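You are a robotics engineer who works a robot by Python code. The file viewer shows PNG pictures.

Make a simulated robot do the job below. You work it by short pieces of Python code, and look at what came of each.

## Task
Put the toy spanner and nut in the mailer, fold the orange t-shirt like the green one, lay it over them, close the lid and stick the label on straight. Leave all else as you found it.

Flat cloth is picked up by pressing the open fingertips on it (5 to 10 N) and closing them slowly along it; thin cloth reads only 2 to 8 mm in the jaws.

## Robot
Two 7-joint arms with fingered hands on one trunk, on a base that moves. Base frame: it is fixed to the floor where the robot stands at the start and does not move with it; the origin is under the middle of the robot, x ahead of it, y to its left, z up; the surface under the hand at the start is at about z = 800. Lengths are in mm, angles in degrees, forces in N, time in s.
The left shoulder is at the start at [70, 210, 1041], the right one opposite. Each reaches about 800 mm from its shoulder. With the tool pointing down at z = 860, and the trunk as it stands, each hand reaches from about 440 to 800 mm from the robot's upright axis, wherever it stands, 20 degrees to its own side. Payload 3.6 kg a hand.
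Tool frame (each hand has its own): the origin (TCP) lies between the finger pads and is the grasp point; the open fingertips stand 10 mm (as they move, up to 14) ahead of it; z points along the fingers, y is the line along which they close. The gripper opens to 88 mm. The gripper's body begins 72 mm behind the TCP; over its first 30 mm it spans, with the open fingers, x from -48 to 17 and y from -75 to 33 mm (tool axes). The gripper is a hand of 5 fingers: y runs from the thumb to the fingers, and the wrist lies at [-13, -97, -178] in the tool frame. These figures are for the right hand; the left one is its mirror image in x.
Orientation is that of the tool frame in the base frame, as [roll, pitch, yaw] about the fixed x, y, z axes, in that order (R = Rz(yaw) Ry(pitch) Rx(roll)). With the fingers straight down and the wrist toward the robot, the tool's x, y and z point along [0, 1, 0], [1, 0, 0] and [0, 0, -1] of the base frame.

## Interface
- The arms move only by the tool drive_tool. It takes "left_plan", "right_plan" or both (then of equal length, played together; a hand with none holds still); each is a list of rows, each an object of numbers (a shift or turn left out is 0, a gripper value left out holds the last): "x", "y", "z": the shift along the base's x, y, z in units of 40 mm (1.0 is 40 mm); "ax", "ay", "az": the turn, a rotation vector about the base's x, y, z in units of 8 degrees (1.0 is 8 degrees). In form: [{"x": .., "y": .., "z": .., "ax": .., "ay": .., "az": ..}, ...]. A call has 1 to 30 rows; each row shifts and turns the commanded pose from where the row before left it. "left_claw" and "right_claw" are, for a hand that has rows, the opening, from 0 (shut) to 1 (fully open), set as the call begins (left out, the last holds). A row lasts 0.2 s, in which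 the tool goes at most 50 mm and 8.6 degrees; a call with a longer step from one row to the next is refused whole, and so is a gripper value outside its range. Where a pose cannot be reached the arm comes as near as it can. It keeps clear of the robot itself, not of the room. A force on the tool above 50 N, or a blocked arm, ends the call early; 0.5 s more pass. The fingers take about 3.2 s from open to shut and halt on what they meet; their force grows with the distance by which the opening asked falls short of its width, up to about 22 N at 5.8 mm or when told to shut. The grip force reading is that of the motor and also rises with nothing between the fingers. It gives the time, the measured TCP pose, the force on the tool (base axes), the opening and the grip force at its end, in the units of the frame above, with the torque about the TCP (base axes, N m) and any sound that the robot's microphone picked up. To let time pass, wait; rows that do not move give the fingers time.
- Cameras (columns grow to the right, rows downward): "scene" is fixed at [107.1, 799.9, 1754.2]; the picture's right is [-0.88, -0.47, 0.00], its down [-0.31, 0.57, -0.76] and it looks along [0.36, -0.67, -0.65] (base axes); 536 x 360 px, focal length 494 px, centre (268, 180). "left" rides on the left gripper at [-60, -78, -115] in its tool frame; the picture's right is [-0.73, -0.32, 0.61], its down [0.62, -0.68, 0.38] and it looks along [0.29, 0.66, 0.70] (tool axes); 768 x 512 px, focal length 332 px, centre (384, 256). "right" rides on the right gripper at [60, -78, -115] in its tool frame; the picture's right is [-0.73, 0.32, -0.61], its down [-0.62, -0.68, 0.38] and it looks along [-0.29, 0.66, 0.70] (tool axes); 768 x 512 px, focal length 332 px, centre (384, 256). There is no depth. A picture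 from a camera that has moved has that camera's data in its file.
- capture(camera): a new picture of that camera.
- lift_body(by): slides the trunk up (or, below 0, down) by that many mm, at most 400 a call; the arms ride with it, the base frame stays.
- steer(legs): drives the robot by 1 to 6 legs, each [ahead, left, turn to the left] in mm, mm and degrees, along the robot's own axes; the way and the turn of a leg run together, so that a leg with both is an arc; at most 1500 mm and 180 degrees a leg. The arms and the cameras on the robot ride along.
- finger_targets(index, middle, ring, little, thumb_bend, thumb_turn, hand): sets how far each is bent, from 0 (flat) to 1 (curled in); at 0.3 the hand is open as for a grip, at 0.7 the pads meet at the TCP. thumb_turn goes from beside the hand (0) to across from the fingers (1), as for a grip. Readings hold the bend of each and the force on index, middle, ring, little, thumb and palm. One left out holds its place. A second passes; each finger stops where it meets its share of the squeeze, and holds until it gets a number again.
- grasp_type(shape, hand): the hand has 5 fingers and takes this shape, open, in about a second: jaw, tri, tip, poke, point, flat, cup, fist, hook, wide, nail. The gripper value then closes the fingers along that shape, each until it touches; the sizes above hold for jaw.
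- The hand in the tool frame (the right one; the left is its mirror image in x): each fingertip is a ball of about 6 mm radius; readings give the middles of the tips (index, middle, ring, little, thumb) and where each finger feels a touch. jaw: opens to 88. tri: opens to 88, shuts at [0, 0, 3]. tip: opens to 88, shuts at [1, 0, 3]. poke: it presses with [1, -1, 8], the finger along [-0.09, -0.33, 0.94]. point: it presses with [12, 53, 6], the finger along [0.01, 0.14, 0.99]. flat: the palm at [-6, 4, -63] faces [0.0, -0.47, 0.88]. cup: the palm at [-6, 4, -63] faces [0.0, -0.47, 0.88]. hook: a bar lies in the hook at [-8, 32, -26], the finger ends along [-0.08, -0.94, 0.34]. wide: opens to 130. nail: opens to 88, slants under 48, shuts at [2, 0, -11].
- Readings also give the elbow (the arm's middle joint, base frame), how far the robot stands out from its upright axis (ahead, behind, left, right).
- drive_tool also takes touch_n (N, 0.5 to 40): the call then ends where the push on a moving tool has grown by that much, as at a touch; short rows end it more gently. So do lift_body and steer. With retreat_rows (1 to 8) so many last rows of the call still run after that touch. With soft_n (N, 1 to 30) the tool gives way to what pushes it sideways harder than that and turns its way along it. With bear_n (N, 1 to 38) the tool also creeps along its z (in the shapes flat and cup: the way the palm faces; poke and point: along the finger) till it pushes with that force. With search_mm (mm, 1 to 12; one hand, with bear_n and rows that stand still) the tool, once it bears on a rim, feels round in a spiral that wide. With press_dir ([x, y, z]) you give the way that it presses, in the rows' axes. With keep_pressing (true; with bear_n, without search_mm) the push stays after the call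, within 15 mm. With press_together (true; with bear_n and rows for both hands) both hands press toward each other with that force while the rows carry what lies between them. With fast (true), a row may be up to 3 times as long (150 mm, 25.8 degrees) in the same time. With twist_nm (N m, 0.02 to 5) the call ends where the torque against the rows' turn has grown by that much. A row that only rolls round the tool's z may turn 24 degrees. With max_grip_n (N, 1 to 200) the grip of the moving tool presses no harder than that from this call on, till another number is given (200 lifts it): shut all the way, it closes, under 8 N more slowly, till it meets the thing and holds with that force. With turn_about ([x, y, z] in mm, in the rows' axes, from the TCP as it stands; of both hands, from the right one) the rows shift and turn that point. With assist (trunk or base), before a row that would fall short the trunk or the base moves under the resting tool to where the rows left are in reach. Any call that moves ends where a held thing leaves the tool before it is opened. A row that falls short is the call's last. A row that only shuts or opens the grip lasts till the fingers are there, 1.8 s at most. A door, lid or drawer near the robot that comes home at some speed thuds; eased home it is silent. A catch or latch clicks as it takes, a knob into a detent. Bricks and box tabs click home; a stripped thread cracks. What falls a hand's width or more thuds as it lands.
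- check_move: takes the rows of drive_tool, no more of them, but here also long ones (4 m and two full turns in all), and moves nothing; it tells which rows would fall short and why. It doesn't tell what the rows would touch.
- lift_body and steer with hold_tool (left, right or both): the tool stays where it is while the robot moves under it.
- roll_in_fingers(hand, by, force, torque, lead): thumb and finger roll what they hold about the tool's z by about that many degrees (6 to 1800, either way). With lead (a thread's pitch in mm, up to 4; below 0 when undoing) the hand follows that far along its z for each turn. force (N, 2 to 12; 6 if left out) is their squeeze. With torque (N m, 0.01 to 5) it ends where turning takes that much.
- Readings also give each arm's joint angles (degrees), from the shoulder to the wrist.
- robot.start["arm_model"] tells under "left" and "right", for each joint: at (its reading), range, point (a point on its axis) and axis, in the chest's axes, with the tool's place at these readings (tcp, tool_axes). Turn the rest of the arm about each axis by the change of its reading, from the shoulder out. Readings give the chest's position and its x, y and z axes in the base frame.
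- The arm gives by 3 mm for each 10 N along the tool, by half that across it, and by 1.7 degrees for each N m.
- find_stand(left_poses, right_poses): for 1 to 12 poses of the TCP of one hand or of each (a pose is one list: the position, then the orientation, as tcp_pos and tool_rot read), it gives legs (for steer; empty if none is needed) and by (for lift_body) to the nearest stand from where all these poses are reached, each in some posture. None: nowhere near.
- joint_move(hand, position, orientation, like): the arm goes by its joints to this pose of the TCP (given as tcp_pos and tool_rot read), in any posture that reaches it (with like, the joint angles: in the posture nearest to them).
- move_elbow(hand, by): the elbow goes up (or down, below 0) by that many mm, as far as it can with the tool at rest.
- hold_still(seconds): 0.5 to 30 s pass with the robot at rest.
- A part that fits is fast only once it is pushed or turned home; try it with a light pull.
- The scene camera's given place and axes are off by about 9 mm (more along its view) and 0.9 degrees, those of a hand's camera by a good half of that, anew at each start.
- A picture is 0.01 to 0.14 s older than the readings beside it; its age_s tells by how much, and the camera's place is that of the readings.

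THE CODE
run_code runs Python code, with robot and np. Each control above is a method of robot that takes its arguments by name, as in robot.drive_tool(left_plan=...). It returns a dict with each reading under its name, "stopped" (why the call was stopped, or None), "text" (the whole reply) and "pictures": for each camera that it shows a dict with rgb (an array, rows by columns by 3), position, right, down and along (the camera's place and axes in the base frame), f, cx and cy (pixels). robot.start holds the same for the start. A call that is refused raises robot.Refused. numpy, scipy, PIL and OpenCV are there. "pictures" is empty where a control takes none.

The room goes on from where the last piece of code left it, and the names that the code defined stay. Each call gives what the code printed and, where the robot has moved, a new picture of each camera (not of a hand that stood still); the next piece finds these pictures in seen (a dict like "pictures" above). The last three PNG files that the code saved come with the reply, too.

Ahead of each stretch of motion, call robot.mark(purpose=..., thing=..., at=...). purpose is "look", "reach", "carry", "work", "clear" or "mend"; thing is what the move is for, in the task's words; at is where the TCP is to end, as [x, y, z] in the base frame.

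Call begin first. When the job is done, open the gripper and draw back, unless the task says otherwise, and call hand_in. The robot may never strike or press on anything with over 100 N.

Request:
begin()

```text
The code runs in /workdir/runs/start0.
time: 0.0
left_tcp_pos: [457.4, 150.0, 998.9]
left_tool_rot: [-179.9, -0.2, 90.0]
left_contact_force: [0.0, 0.0, 0.0]
left_ft_torque: [0.0, 0.0, 0.0]
left_grip_width: 87.7
left_finger_force: 0.0
left_shape: jaw
left_bend: [0.3, 0.3, 0.3, 0.3, 0.3, 0.97]
left_finger forces: [0.0, 0.0, 0.1, 0.0, 0.1, 0.0]
left_fingertips: [[-4.6, 49.3, 2.2], [8.7, 50.1, 2.8], [22.5, 49.6, 0.0], [36.3, 47.8, -15.6], [-0.1, -50.2, 0.4]]
left_joint angles: [124.7, 51.6, -100.6, 126.2, 81.4, -81.0, 75.4]
left_elbow: [248.0, 433.0, 1158.0]
right_tcp_pos: [428.1, -169.0, 995.5]
right_tool_rot: [-179.9, 0.0, 90.0]
right_contact_force: [0.0, 0.0, 0.0]
right_ft_torque: [0.0, 0.0, 0.0]
right_grip_width: 87.7
right_finger_force: 0.0
right_shape: jaw
right_bend: [0.3, 0.3, 0.3, 0.3, 0.3, 0.97]
right_finger forces: [0.1, 0.0, 0.1, 0.0, 0.1, 0.1]
right_fingertips: [[4.7, 48.8, 1.9], [-9.4, 50.0, 2.8], [-23.5, 49.2, 0.3], [-36.1, 48.2, -17.6], [0.2, -50.8, 0.9]]
right_joint angles: [129.1, 57.3, -103.1, 133.0, 82.9, -80.9, 76.1]
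right_elbow: [221.0, -453.0, 1155.0]
trunk travel left (down, up): [-577.0, 363.0]
robot x, y, heading: [-2.9, -0.5, -0.2]
stands out: [520.0, 270.0, 500.0, 520.0]
chest position: [2.4, -0.1, 1040.9]
chest axes: [[1.0, 0.0, -0.0023], [0.0, 1.0, 0.0001], [0.0023, -0.0001, 1.0]]
at 0 s; pictures: scene, right, left
```

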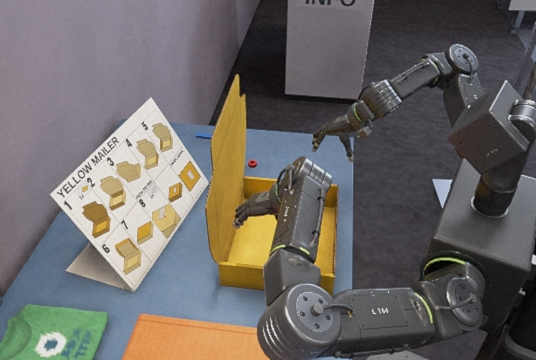

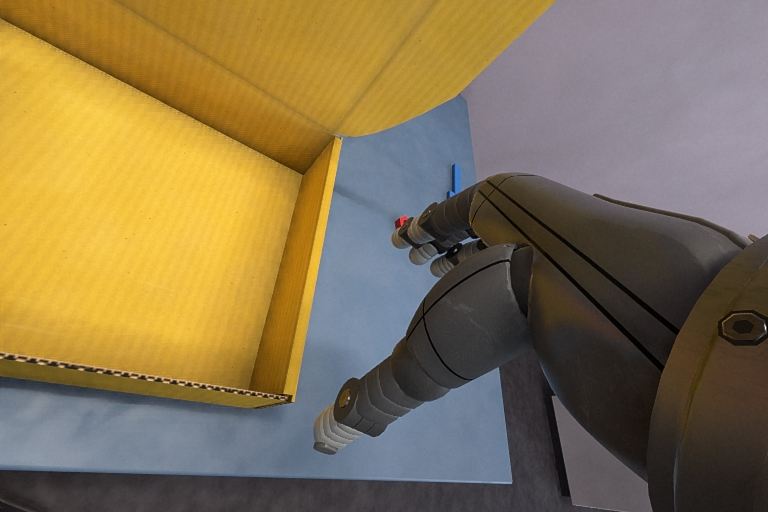

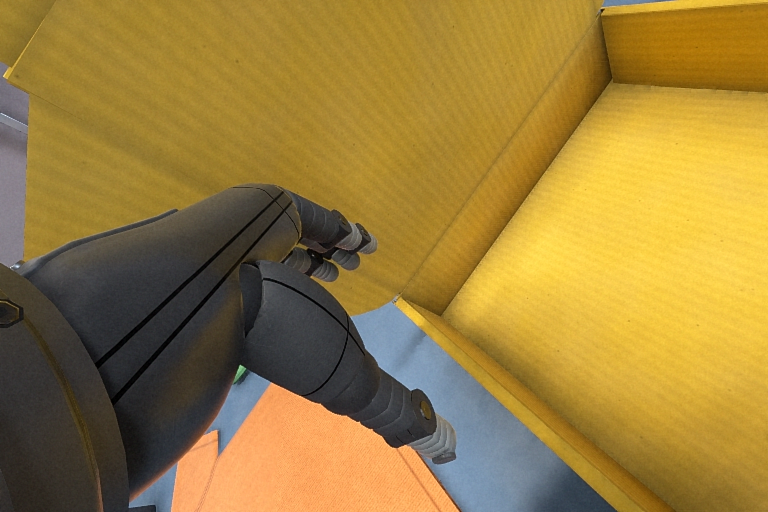

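```python
import numpy as np, cv2, json
from PIL import Image
print(robot.start.keys())
P=robot.start['pictures']
for k,v in P.items():
    print(k,{a:(b if a!='rgb' else b.shape) for a,b in v.items()})
def up(rgb,box,s,fn):
    im=Image.fromarray(rgb).crop(box); im=im.resize((im.width*s,im.height*s),Image.LANCZOS); im.save(fn)
up(P['scene']['rgb'],(0,0,536,360),3,'a.png')
up(P['scene']['rgb'],(40,85,220,300),6,'b.png')
print(robot.start['arm_model'])
print([m for m in dir(robot) if not m.startswith('_')])
```

```text
dict_keys(['stopped', 'text', 'time', 'left_tcp_pos', 'left_tool_rot', 'left_contact_force', 'left_ft_torque', 'left_grip_width', 'left_finger_force', 'left_shape', 'left_bend', 'left_finger forces', 'left_fingertips', 'left_joint angles', 'left_elbow', 'right_tcp_pos', 'right_tool_rot', 'right_contact_force', 'right_ft_torque', 'right_grip_width', 'right_finger_force', 'right_shape', 'right_bend', 'right_finger forces', 'right_fingertips', 'right_joint angles', 'right_elbow', 'trunk travel left (down, up)', 'robot x, y, heading', 'stands out', 'chest position', 'chest axes', 'pictures', 'arm_model'])
scene {'position': array([ 107.1,  799.9, 1754.2]), 'right': array([-0.8801, -0.4747,  0.    ]), 'down': array([-0.3066,  0.5684, -0.7635]), 'along': array([ 0.3625, -0.672 , -0.6458]), 'f': 494.5, 'cx': 268.0, 'cy': 180.0, 'age_s': 0.025, 'rgb': (360, 536, 3)}
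right {'position': array([ 350.2, -109.2, 1109.9]), 'right': array([ 0.3244, -0.7252,  0.6073]), 'down': array([-0.6822, -0.6242, -0.3808]), 'along': array([ 0.6552, -0.2908, -0.6973]), 'f': 332.4, 'cx': 384.0, 'cy': 256.0, 'age_s': 0.043, 'rgb': (512, 768, 3)}
left {'position': array([ 378.7,   89.6, 1114.5]), 'right': array([-0.3253, -0.725 , -0.6071]), 'down': array([-0.6826,  0.6244, -0.3798]), 'along': array([ 0.6544,  0.2908, -0.6979]), 'f': 332.4, 'cx': 384.0, 'cy': 256.0, 'age_s': 0.032, 'rgb': (512, 768, 3)}
{'left': {'at': [124.73, 51.56, -100.58, 126.22, 81.45, -81.01, 75.37], 'range': [[-66.0, 170.0], [-23.0, 147.0], [-147.0, 147.0], [2.0, 144.0], [-164.0, 164.0], [-81.0, 81.0], [-172.0, 172.0]], 'point': [[67.6, 142.5, 0.3], [67.6, 210.4, 0.3], [114.5, 282.5, 33.0], [245.5, 432.9, 117.7], [297.5, 351.7, 133.2], [355.5, 162.4, 137.9], [388.7, 162.5, 94.1]], 'axis': [[0.0, -1.0, 0.0001], [-0.5717, 0.0001, 0.8205], [-0.5101, -0.7833, -0.3553], [0.4439, 0.1141, -0.8888], [-0.293, 0.9558, -0.0236], [-0.7714, -0.2509, -0.5848], [-0.6037, -0.0018, 0.7972]], 'slides': [False, False, False, False, False, False, False], 'tcp': [452.8, 150.2, -39.7], 'tool_axes': [[0.0002, 1.0, 0.0024], [1.0, -0.0002, 0.0024], [0.0024, 0.0024, -1.0]]}, 'right': {'at': [129.08, 57.29, -103.13, 132.95, 82.93, -80.91, 76.09], 'range': [[-66.0, 170.0], [-23.0, 147.0], [-147.0, 147.0], [2.0, 144.0], [-164.0, 164.0], [-81.0, 81.0], [-172.0, 172.0]], 'point': [[67.6, -142.3, 0.3], [67.6, -210.2, 0.3], [106.1, -287.6, 31.8], [218.7, -453.0, 115.1], [269.6, -371.1, 130.8], [325.9, -181.3, 134.3], [359.2, -181.3, 90.5]], 'axis': [[0.0, -1.0, 0.0001], [0.6323, -0.0001, -0.7748], [0.4187, -0.8414, 0.3418], [-0.4676, 0.1229, 0.8754], [0.2845, 0.9585, 0.0174], [0.773, -0.2401, 0.5872], [0.6048, -0.0003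, -0.7964]], 'slides': [False, False, False, False, False, False, False], 'tcp': [423.4, -168.8, -43.2], 'tool_axes': [[-0.0001, 1.0, -0.0004], [1.0, 0.0001, 0.0038], [0.0038, -0.0004, -1.0]]}}
['Refused', 'start']
at 0 s; pictures: a.png, b.png
```

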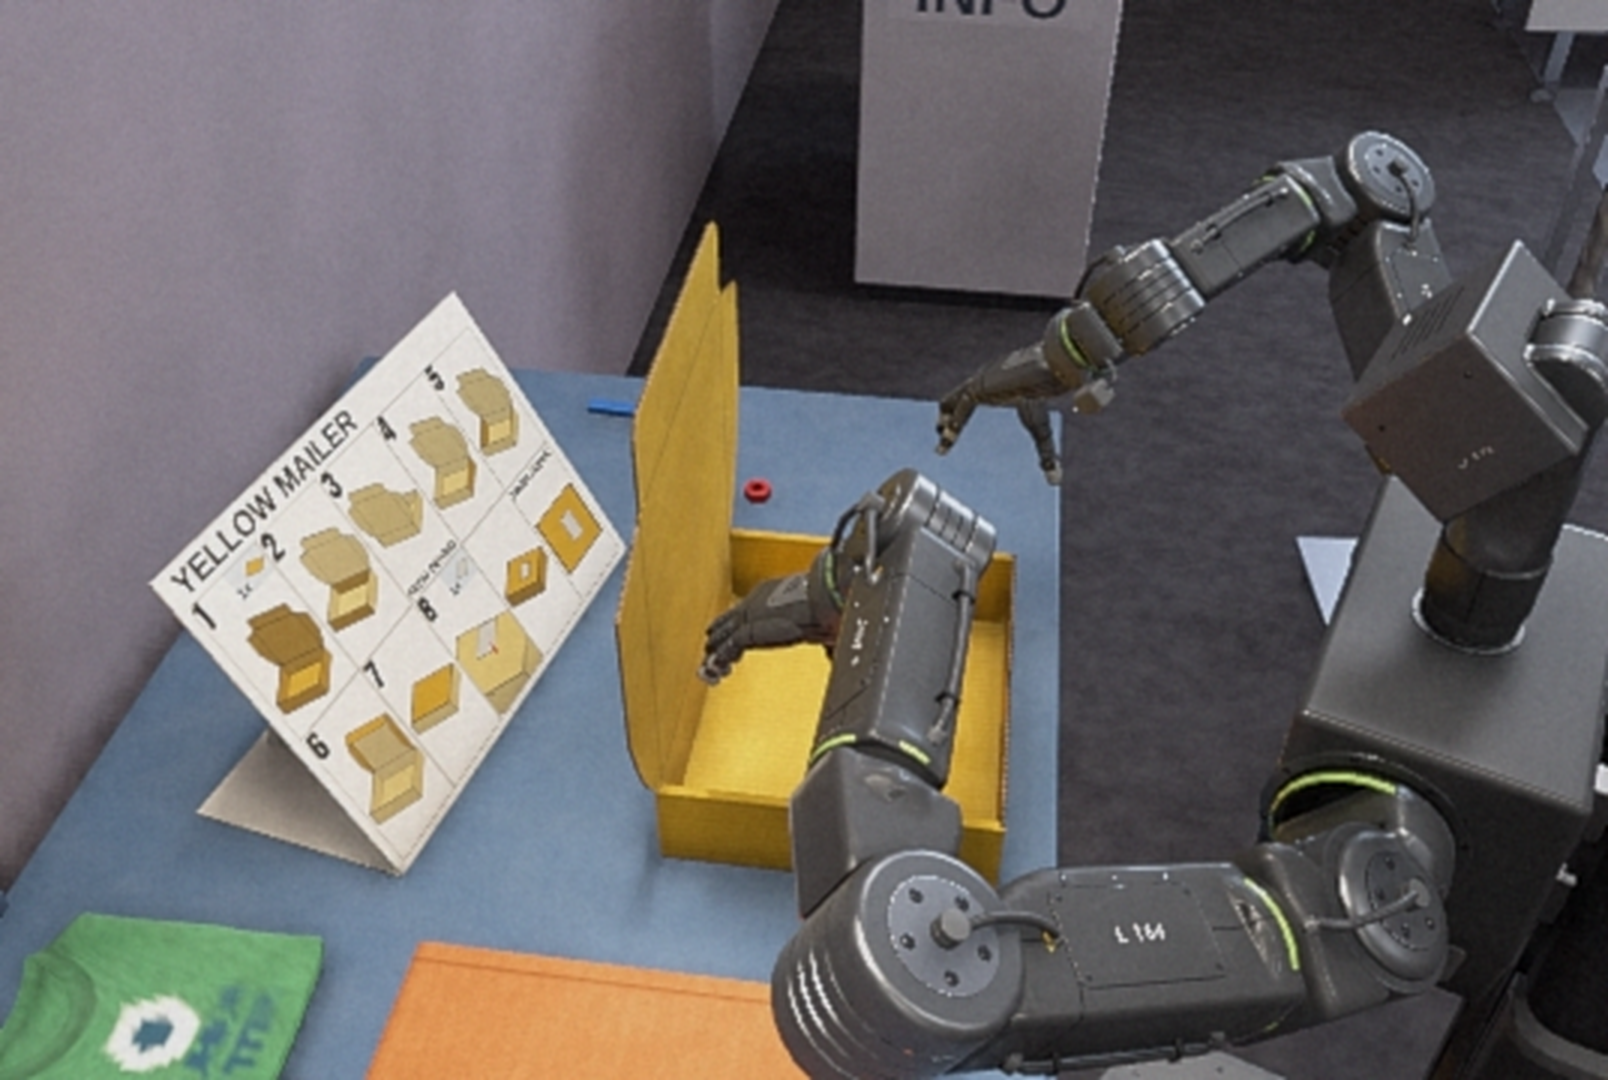

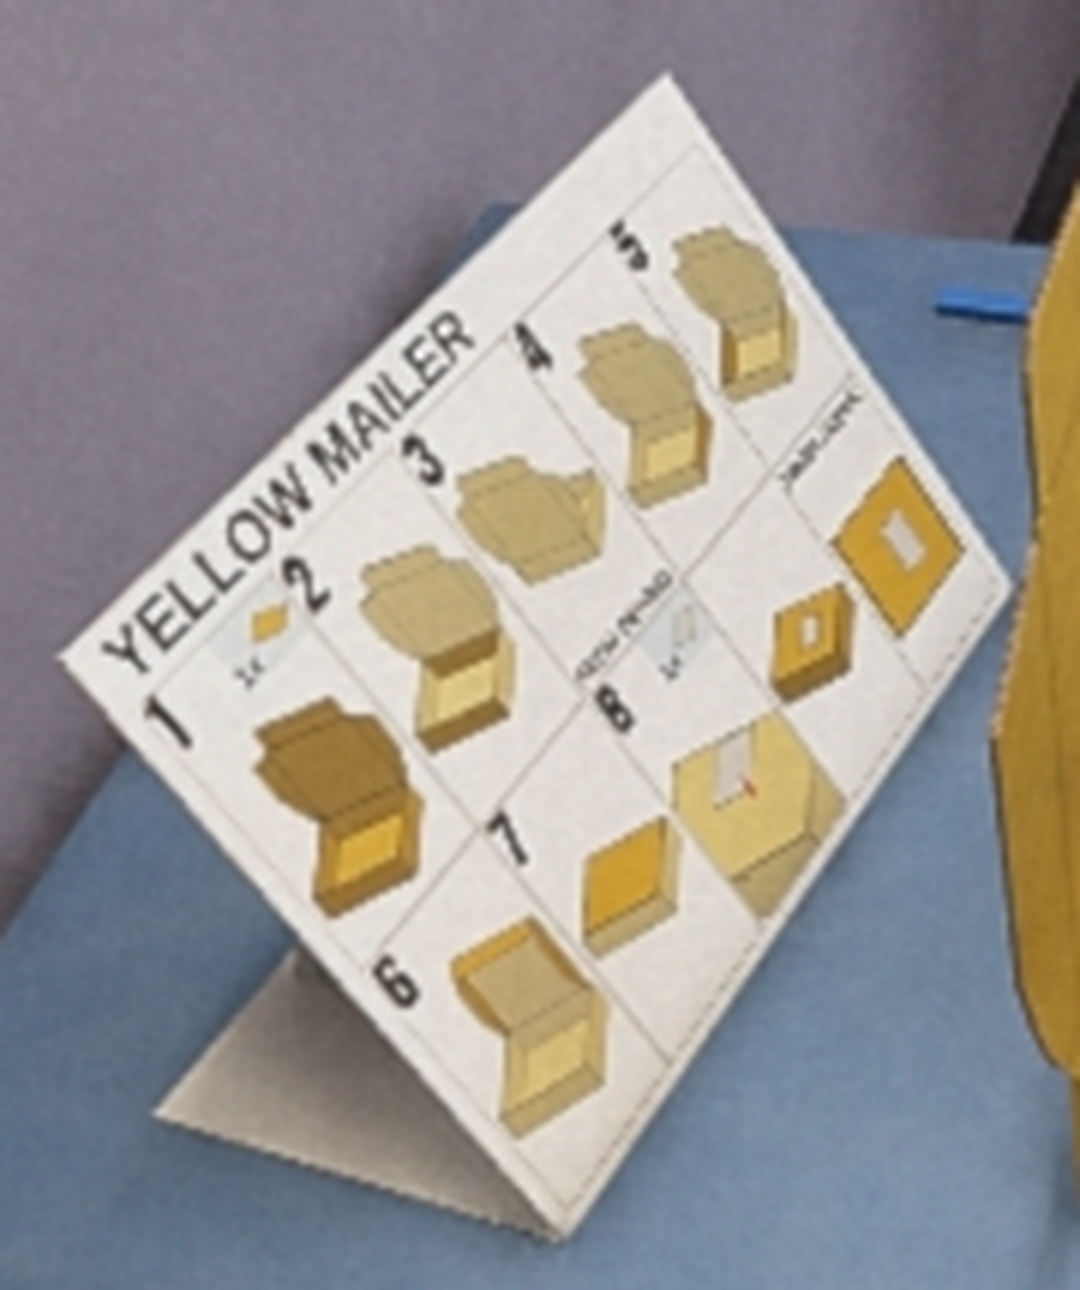

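```python
from scipy.spatial.transform import Rotation as Rot
def ray(c,u,v):
    d=np.array(c['along'])+np.array(c['right'])*(u-c['cx'])/c['f']+np.array(c['down'])*(v-c['cy'])/c['f']
    return np.array(c['position'],float),d/np.linalg.norm(d)
def onz(c,u,v,z=800):
    p,d=ray(c,u,v); return p+d*(z-p[2])/d[2]
def proj(c,X):
    X=np.asarray(X,float)-np.array(c['position']); w=X@np.array(c['along'])
    return np.stack([c['cx']+c['f']*(X@np.array(c['right']))/w, c['cy']+c['f']*(X@np.array(c['down']))/w],-1)
def tri(obs):
    A=np.zeros((3,3));b=np.zeros(3)
    for c,u,v in obs:
        p,d=ray(c,u,v);M=np.eye(3)-np.outer(d,d);A+=M;b+=M@p
    X=np.linalg.solve(A,b)
    return X,[np.round(proj(c,X)-[u,v],1) for c,u,v in obs]
def ortho(c,xr,yr,z=800,s=1.0,fn=None,grid=50):
    # picture: up = +x, left = +y
    xs=np.arange(xr[1],xr[0],-1/s); ys=np.arange(yr[1],yr[0],-1/s)
    X,Y=np.meshgrid(xs,ys,indexing='ij'); Pn=np.stack([X,Y,np.full_like(X,z)],-1)
    w=(Pn-np.array(c['position']))@np.array(c['along'])
    uv=proj(c,Pn).astype(np.float32); uv[w<=1]=-100
    im=cv2.remap(c['rgb'],uv[...,0],uv[...,1],cv2.INTER_CUBIC)
    im=np.ascontiguousarray(im)
    if grid:
        ov=im.copy()
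        for x in range(int(np.ceil(xr[0]/grid))*grid,int(xr[1])+1,grid):
            r=int(round((xr[1]-x)*s)); cv2.line(ov,(0,r),(im.shape[1],r),(255,255,255),1)
        for y in range(int(np.ceil(yr[0]/grid))*grid,int(yr[1])+1,grid):
            r=int(round((yr[1]-y)*s)); cv2.line(ov,(r,0),(r,im.shape[0]),(255,255,255),1)
        im=cv2.addWeighted(im,.72,ov,.28,0)
        for x in range(int(np.ceil(xr[0]/grid))*grid,int(xr[1])+1,grid):
            r=int(round((xr[1]-x)*s)); cv2.putText(im,str(x),(2,r-2),0,.4,(255,255,0),1)
        for y in range(int(np.ceil(yr[0]/grid))*grid,int(yr[1])+1,grid):
            r=int(round((yr[1]-y)*s)); cv2.putText(im,str(y),(r+2,12),0,.4,(0,255,255),1)
    if fn: Image.fromarray(im).save(fn)
    return im
P0=P
ortho(P['scene'],(150,1200),(-700,800),fn='a.png',grid=100)
ortho(P['right'],(150,1200),(-700,800),fn='b.png',grid=100)
ortho(P['left'],(150,1200),(-700,800),fn='c.png',grid=100)
```

```text
at 0 s; pictures: a.png, b.png, c.png
```

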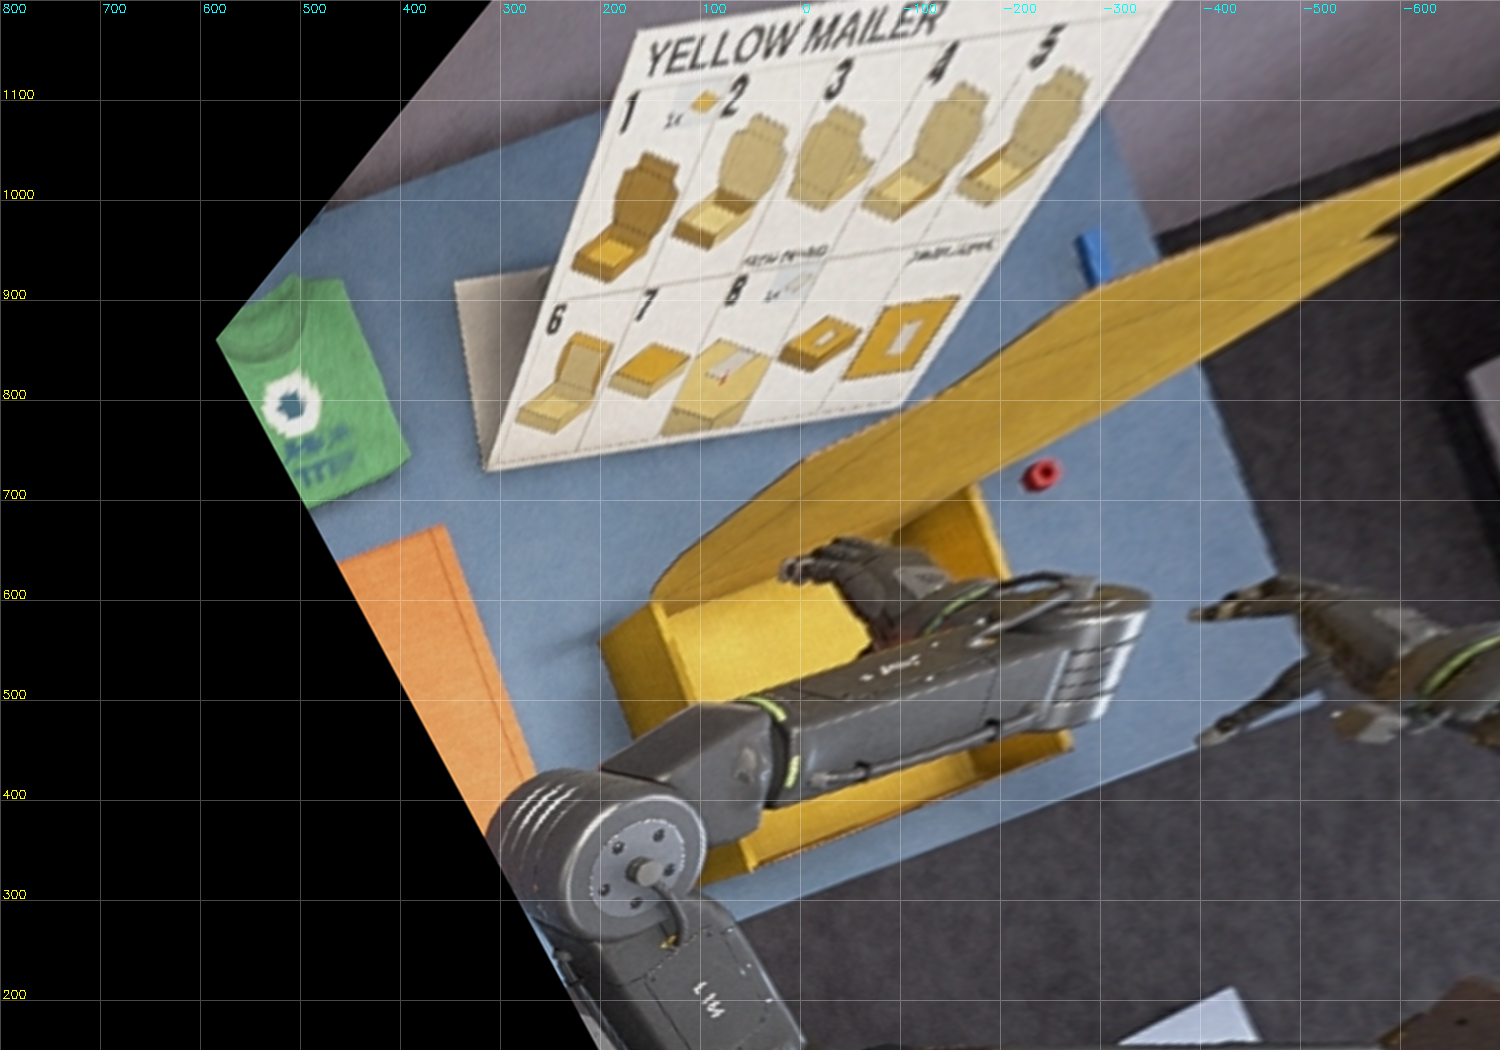

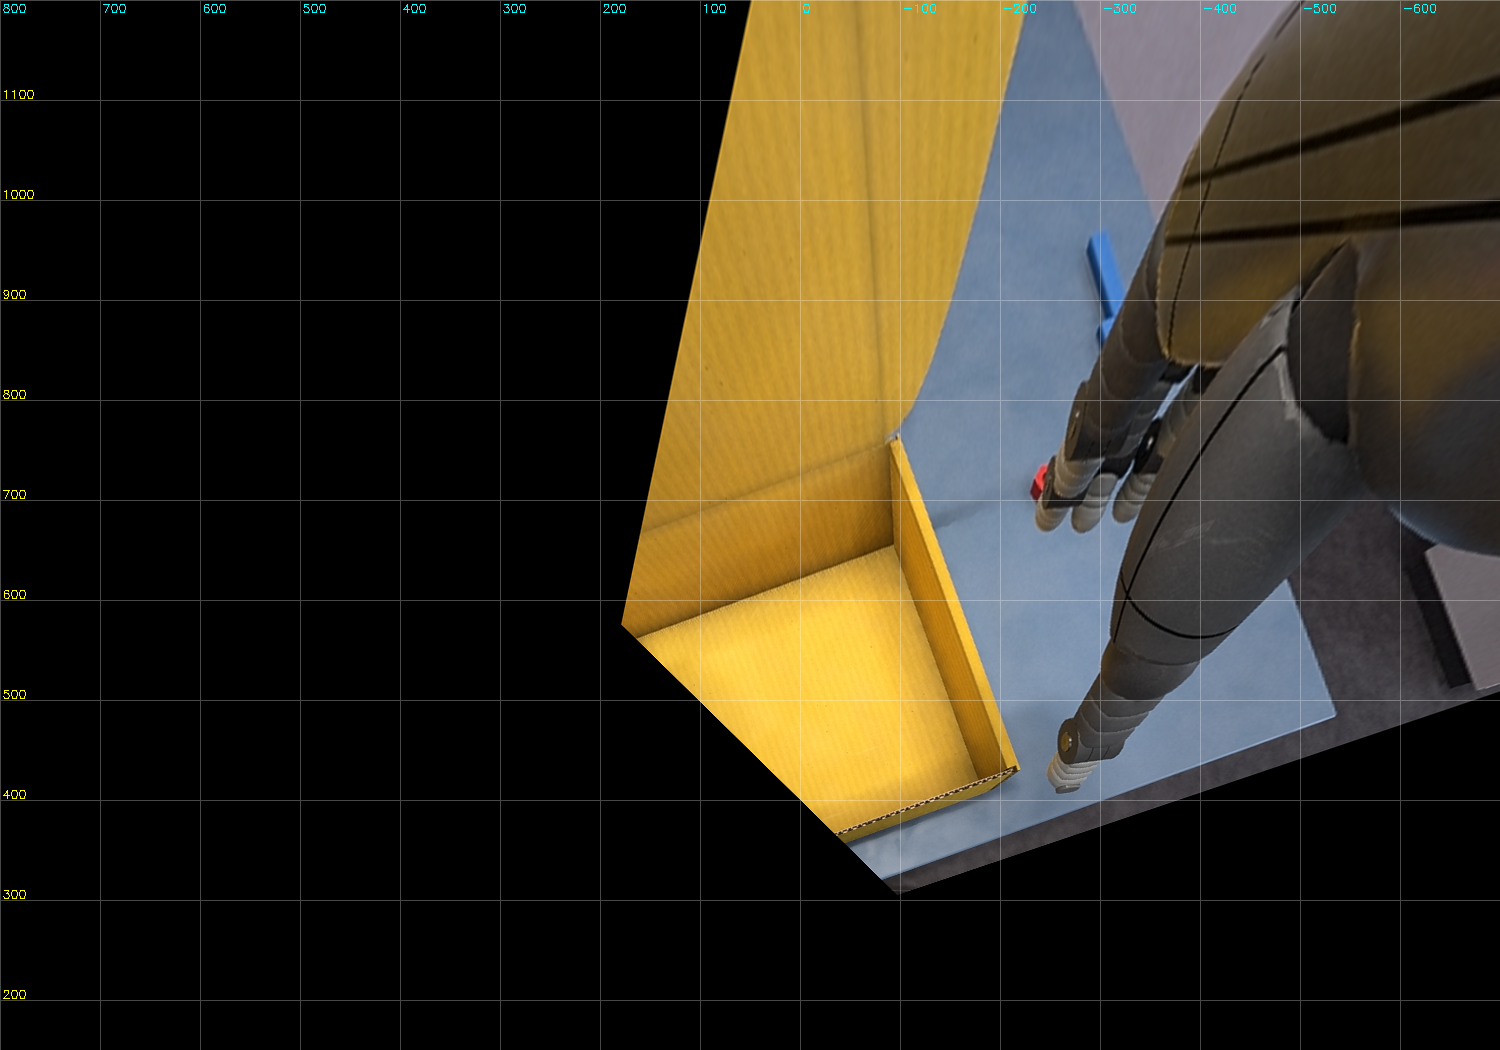

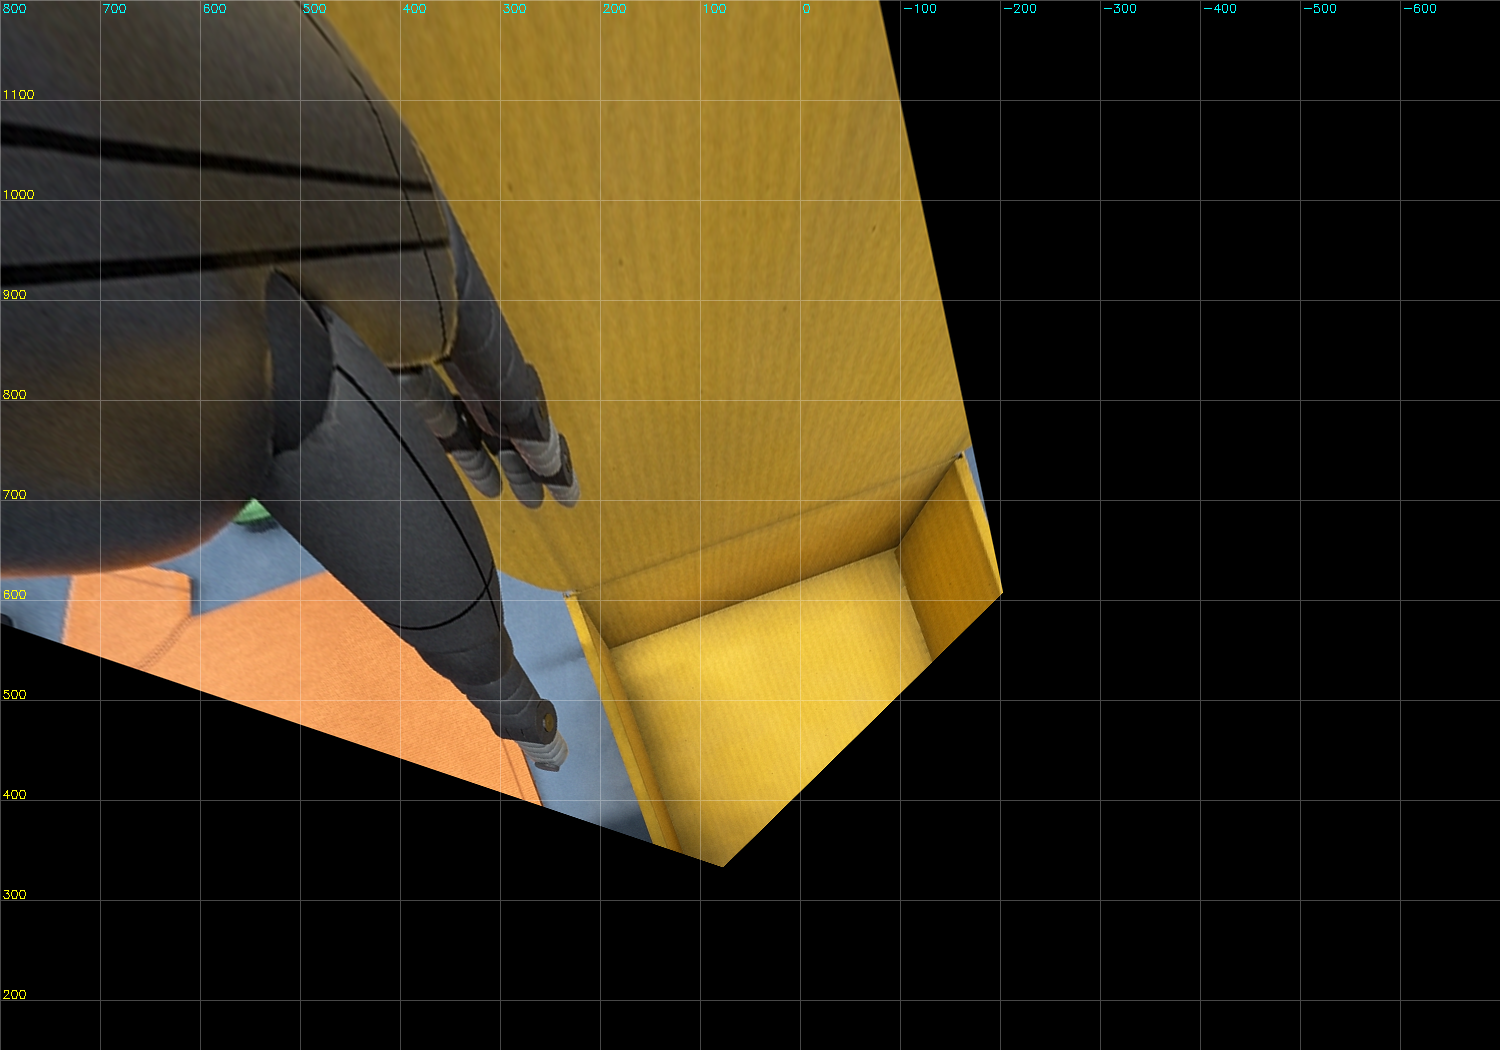

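```python
def avg(cam,n=8):
    ims=[]
    for i in range(n):
        r=robot.capture(camera=cam); c=r['pictures'][cam]; ims.append(c['rgb'].astype(float))
    c=dict(c); c['rgb']=np.clip(np.mean(ims,0),0,255).astype(np.uint8); return c
S0=avg('scene',16)
src=np.float32([[40+60/6,85+657/6],[40+668/6,85+72/6],[40+1010/6,85+590/6],[40+567/6,85+1240/6]])-0.5
H=cv2.getPerspectiveTransform(src,np.float32([[0,0],[1500,0],[1500,1000],[0,1000]]))
Image.fromarray(cv2.warpPerspective(S0['rgb'],H,(1500,1000),flags=cv2.INTER_LANCZOS4)).save('a.png')
up(P['right']['rgb'],(0,0,768,512),2,'b.png')
up(P['left']['rgb'],(0,0,768,512),2,'c.png')
print(robot.capture(camera='scene')['text'])
```

```text
taken
at 0 s; pictures: a.png, b.png, c.png
```

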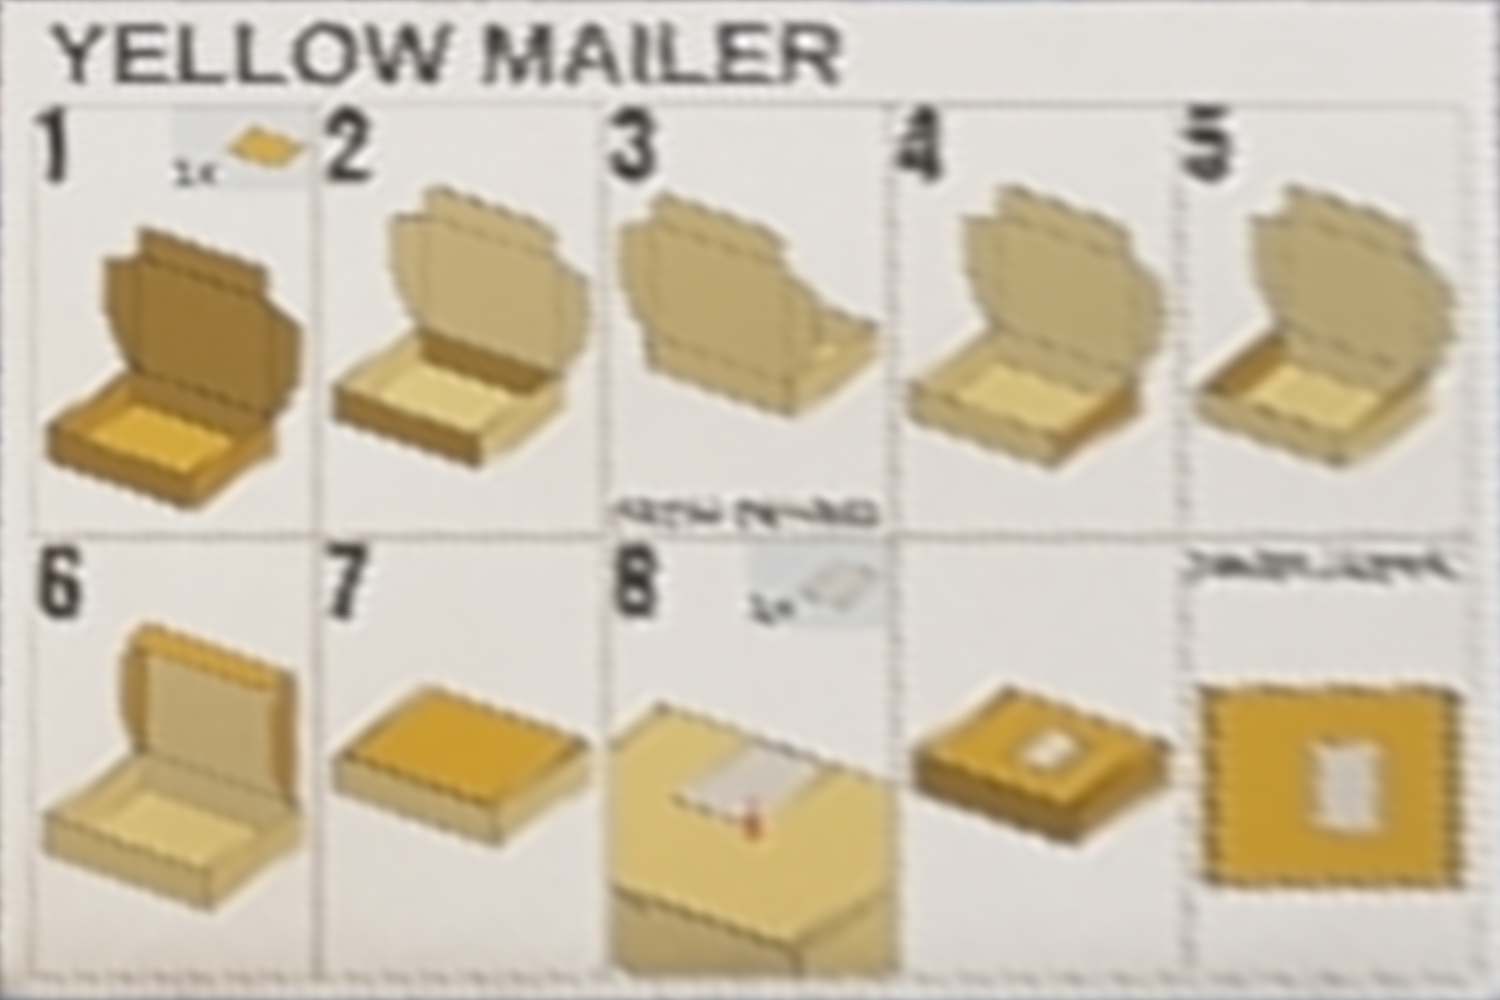

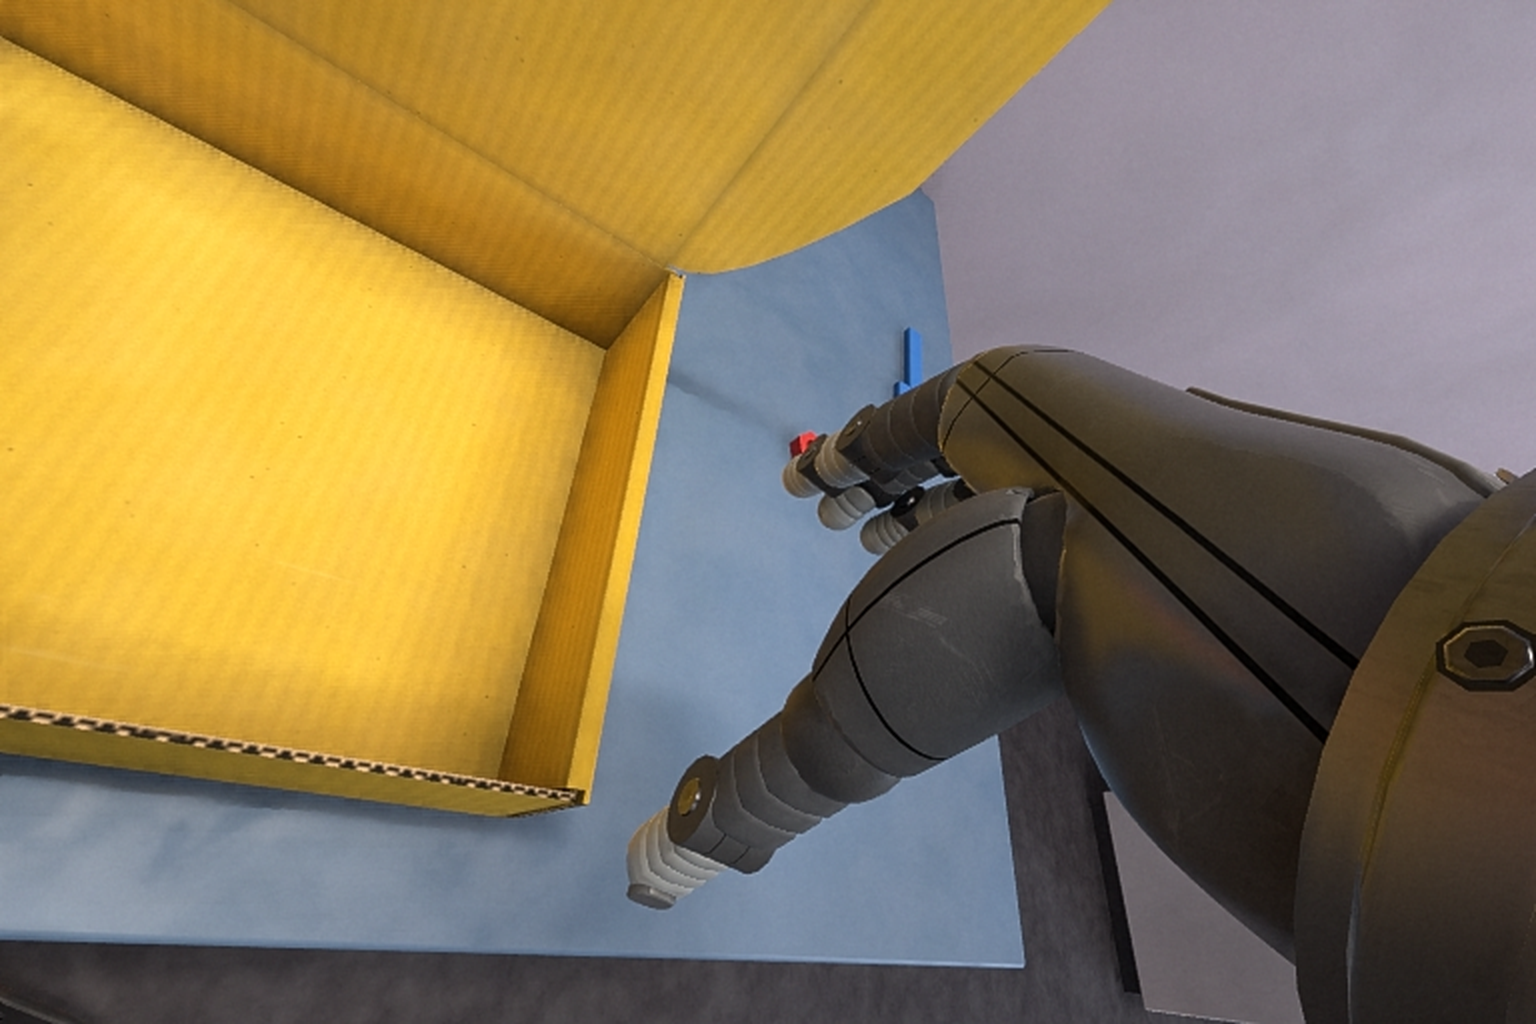

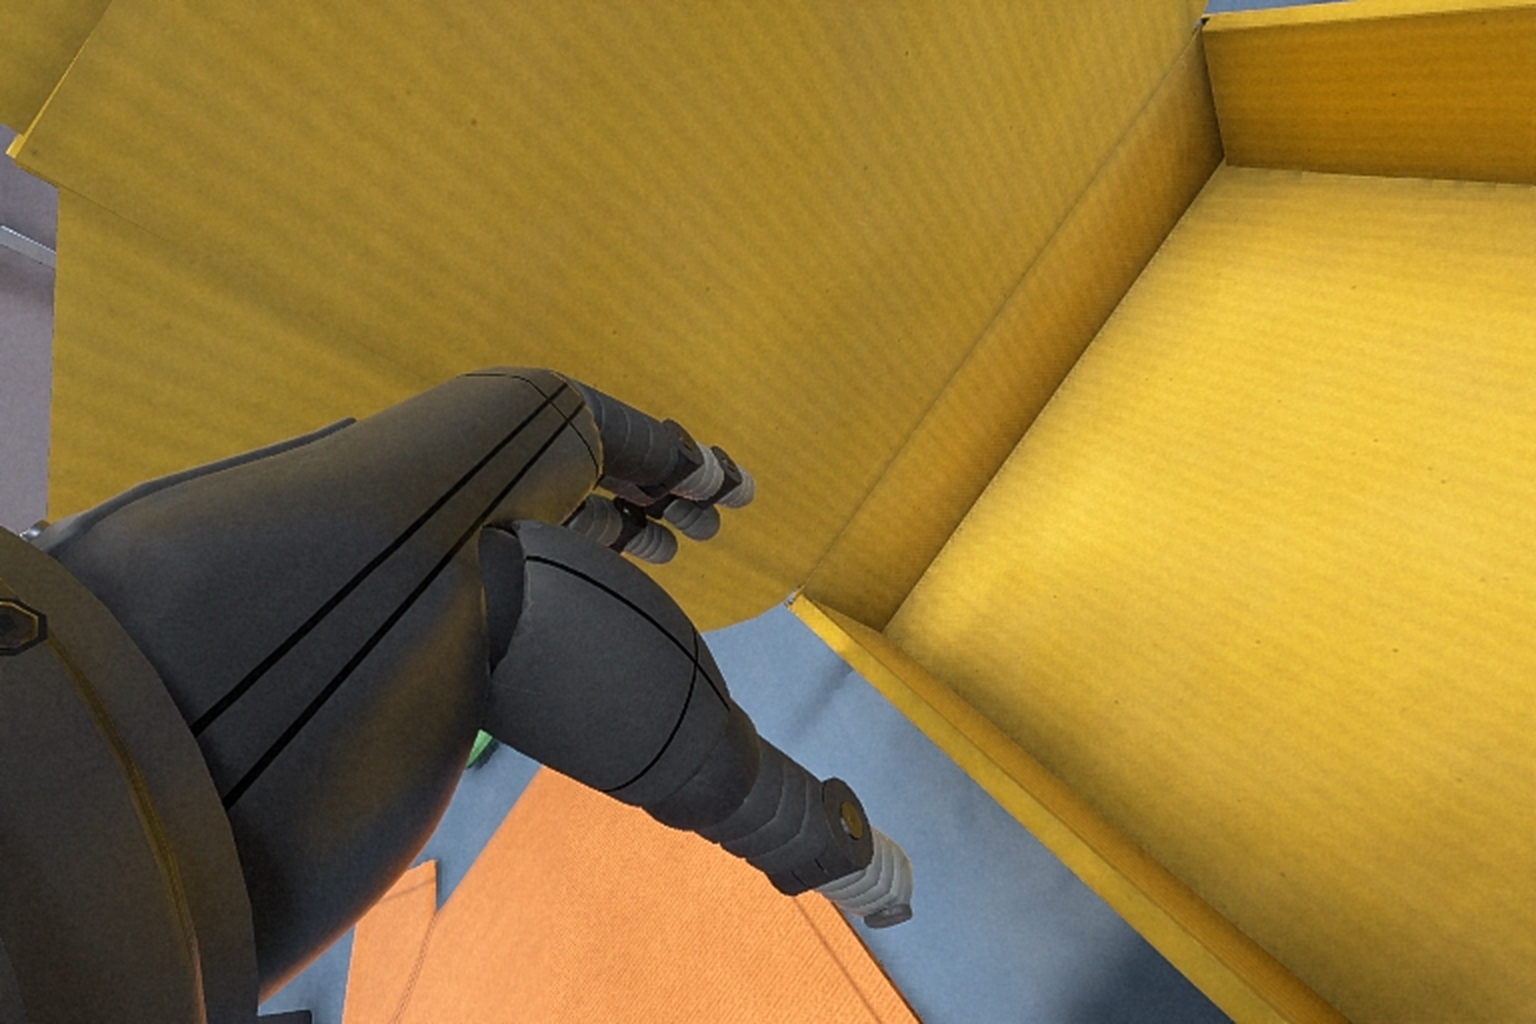

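```python
L,R,S=P0['left'],P0['right'],S0
np.set_printoptions(precision=1,suppress=True,linewidth=160)
print('floor BR',tri([(R,607/2,349/2),(L,1225/2,165/2)]))
print('top BR inner',tri([(R,670/2,274/2),(L,1204/2,24/2)]))
print('top BL',tri([(L,795/2,598/2),(S,658/3,789/3)]))
print('top FR',tri([(R,587/2,800/2),(S,1016/3,556/3)]))
print('nut',tri([(R,803/2,440/2),(S,758/3,489/3)]))
print('sp end',tri([(R,912/2,329/2),(S,588/3,404/3)]))
print('table corner',tri([(R,1024/2,966/2),(S,1063/3,411/3)]))
th=np.radians(20)
U=np.array([np.cos(th),np.sin(th),0]);V=np.array([-np.sin(th),np.cos(th),0]);Z=np.array([0,0,1.])
def tf(p): return np.array([p@U,p@V,p[2]])
def fb(u,v,z): return u*U+v*V+z*Z
for n,c,u,v,z in [('BL floor',L,884/2,630/2,803),('BR floor',L,1225/2,165/2,803),('BRfloor',R,607/2,349/2,803),('FR bottom',R,508/2,817/2,800),('table edge',R,0,941/2,800),('tc',R,1024/2,966/2,800),('FRtop',R,587/2,800/2,875),('Ftop',R,0,712/2,875),('BRtop',R,684/2,277/2,875),('BLtop',L,790/2,606/2,875),('Ltop',L,1235/2,1023/2,875)]:
    p=onz(c,u,v,z);print(n,p,tf(p))
```

```text
floor BR (array([650.1, -93.4, 802.9]), [array([-1.9,  1.6]), array([-1.4, -2.6])])
top BR inner (array([649.7, -95.2, 880.3]), [array([-0.5,  0.5]), array([-0.3, -0.8])])
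top BL (array([556.7, 197.5, 871.8]), [array([-1.7, -3.1]), array([1. , 1.1])])
top FR (array([ 419.1, -195.1,  866.8]), [array([ 3.1, -6.4]), array([1.5, 0.6])])
nut (array([ 721.6, -239.6,  801. ]), [array([ 0.9, -0.3]), array([0.1, 0.4])])
sp end (array([ 975.9, -297.4,  792.2]), [array([-1. ,  0.3]), array([-0. , -0.6])])
table corner (array([  675.2, -1140. ,   359.1]), [array([-0.7, -0. ]), array([ 0. , -0.4])])
BL floor [549.1 188.  803. ] [580.2 -11.2 803. ]
BR floor [646.1 -91.6 803. ] [ 575.8 -307.1  803. ]
BRfloor [654.2 -93.7 803. ] [ 582.7 -311.8  803. ]
FR bottom [ 410.3 -191.2  800. ] [ 320.2 -320.   800. ]
table edge [320.1 -82.  800. ] [ 272.7 -186.6  800. ]
tc [ 484.8 -536.   800. ] [ 272.3 -669.5  800. ]
FRtop [ 412.2 -192.4  875. ] [ 321.6 -321.7  875. ]
Ftop [361.9 -53.5 875. ] [ 321.8 -174.   875. ]
BRtop [ 664.4 -101.3  875. ] [ 589.7 -322.4  875. ]
BLtop [548.5 199.8 875. ] [583.8   0.2 875. ]
Ltop [362.  133.8 875. ] [385.9   1.9 875. ]
at 0 s; pictures: none, as the robot has not moved
```

```python
def gam(rgb,g=0.5): return (255*(rgb/255.)**g).astype(np.uint8)
up(gam(S0['rgb'],.5),(268,120,536,360),5,'a.png')
up(S0['rgb'],(180,60,290,300),6,'b.png')
up(gam(P0['right']['rgb'],.45),(0,380,768,512),2,'c.png')
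print(tri([(L,12/2,152/2),(S,622/3,560/3)]))
for z in (0,):
    print(onz(S,287,95,0),onz(S,360,99,0),onz(S,433,180,0))
```

```text
(array([ 562.4,  203.4, 1129.9]), [array([24.5, 39.7]), array([ 0.7, -7.7])])
[ 1407.3 -1886.3     0. ] [  945.8 -2075.      0. ] [  294.1 -1455.7     0. ]
at 0 s; pictures: a.png, b.png, c.png
```

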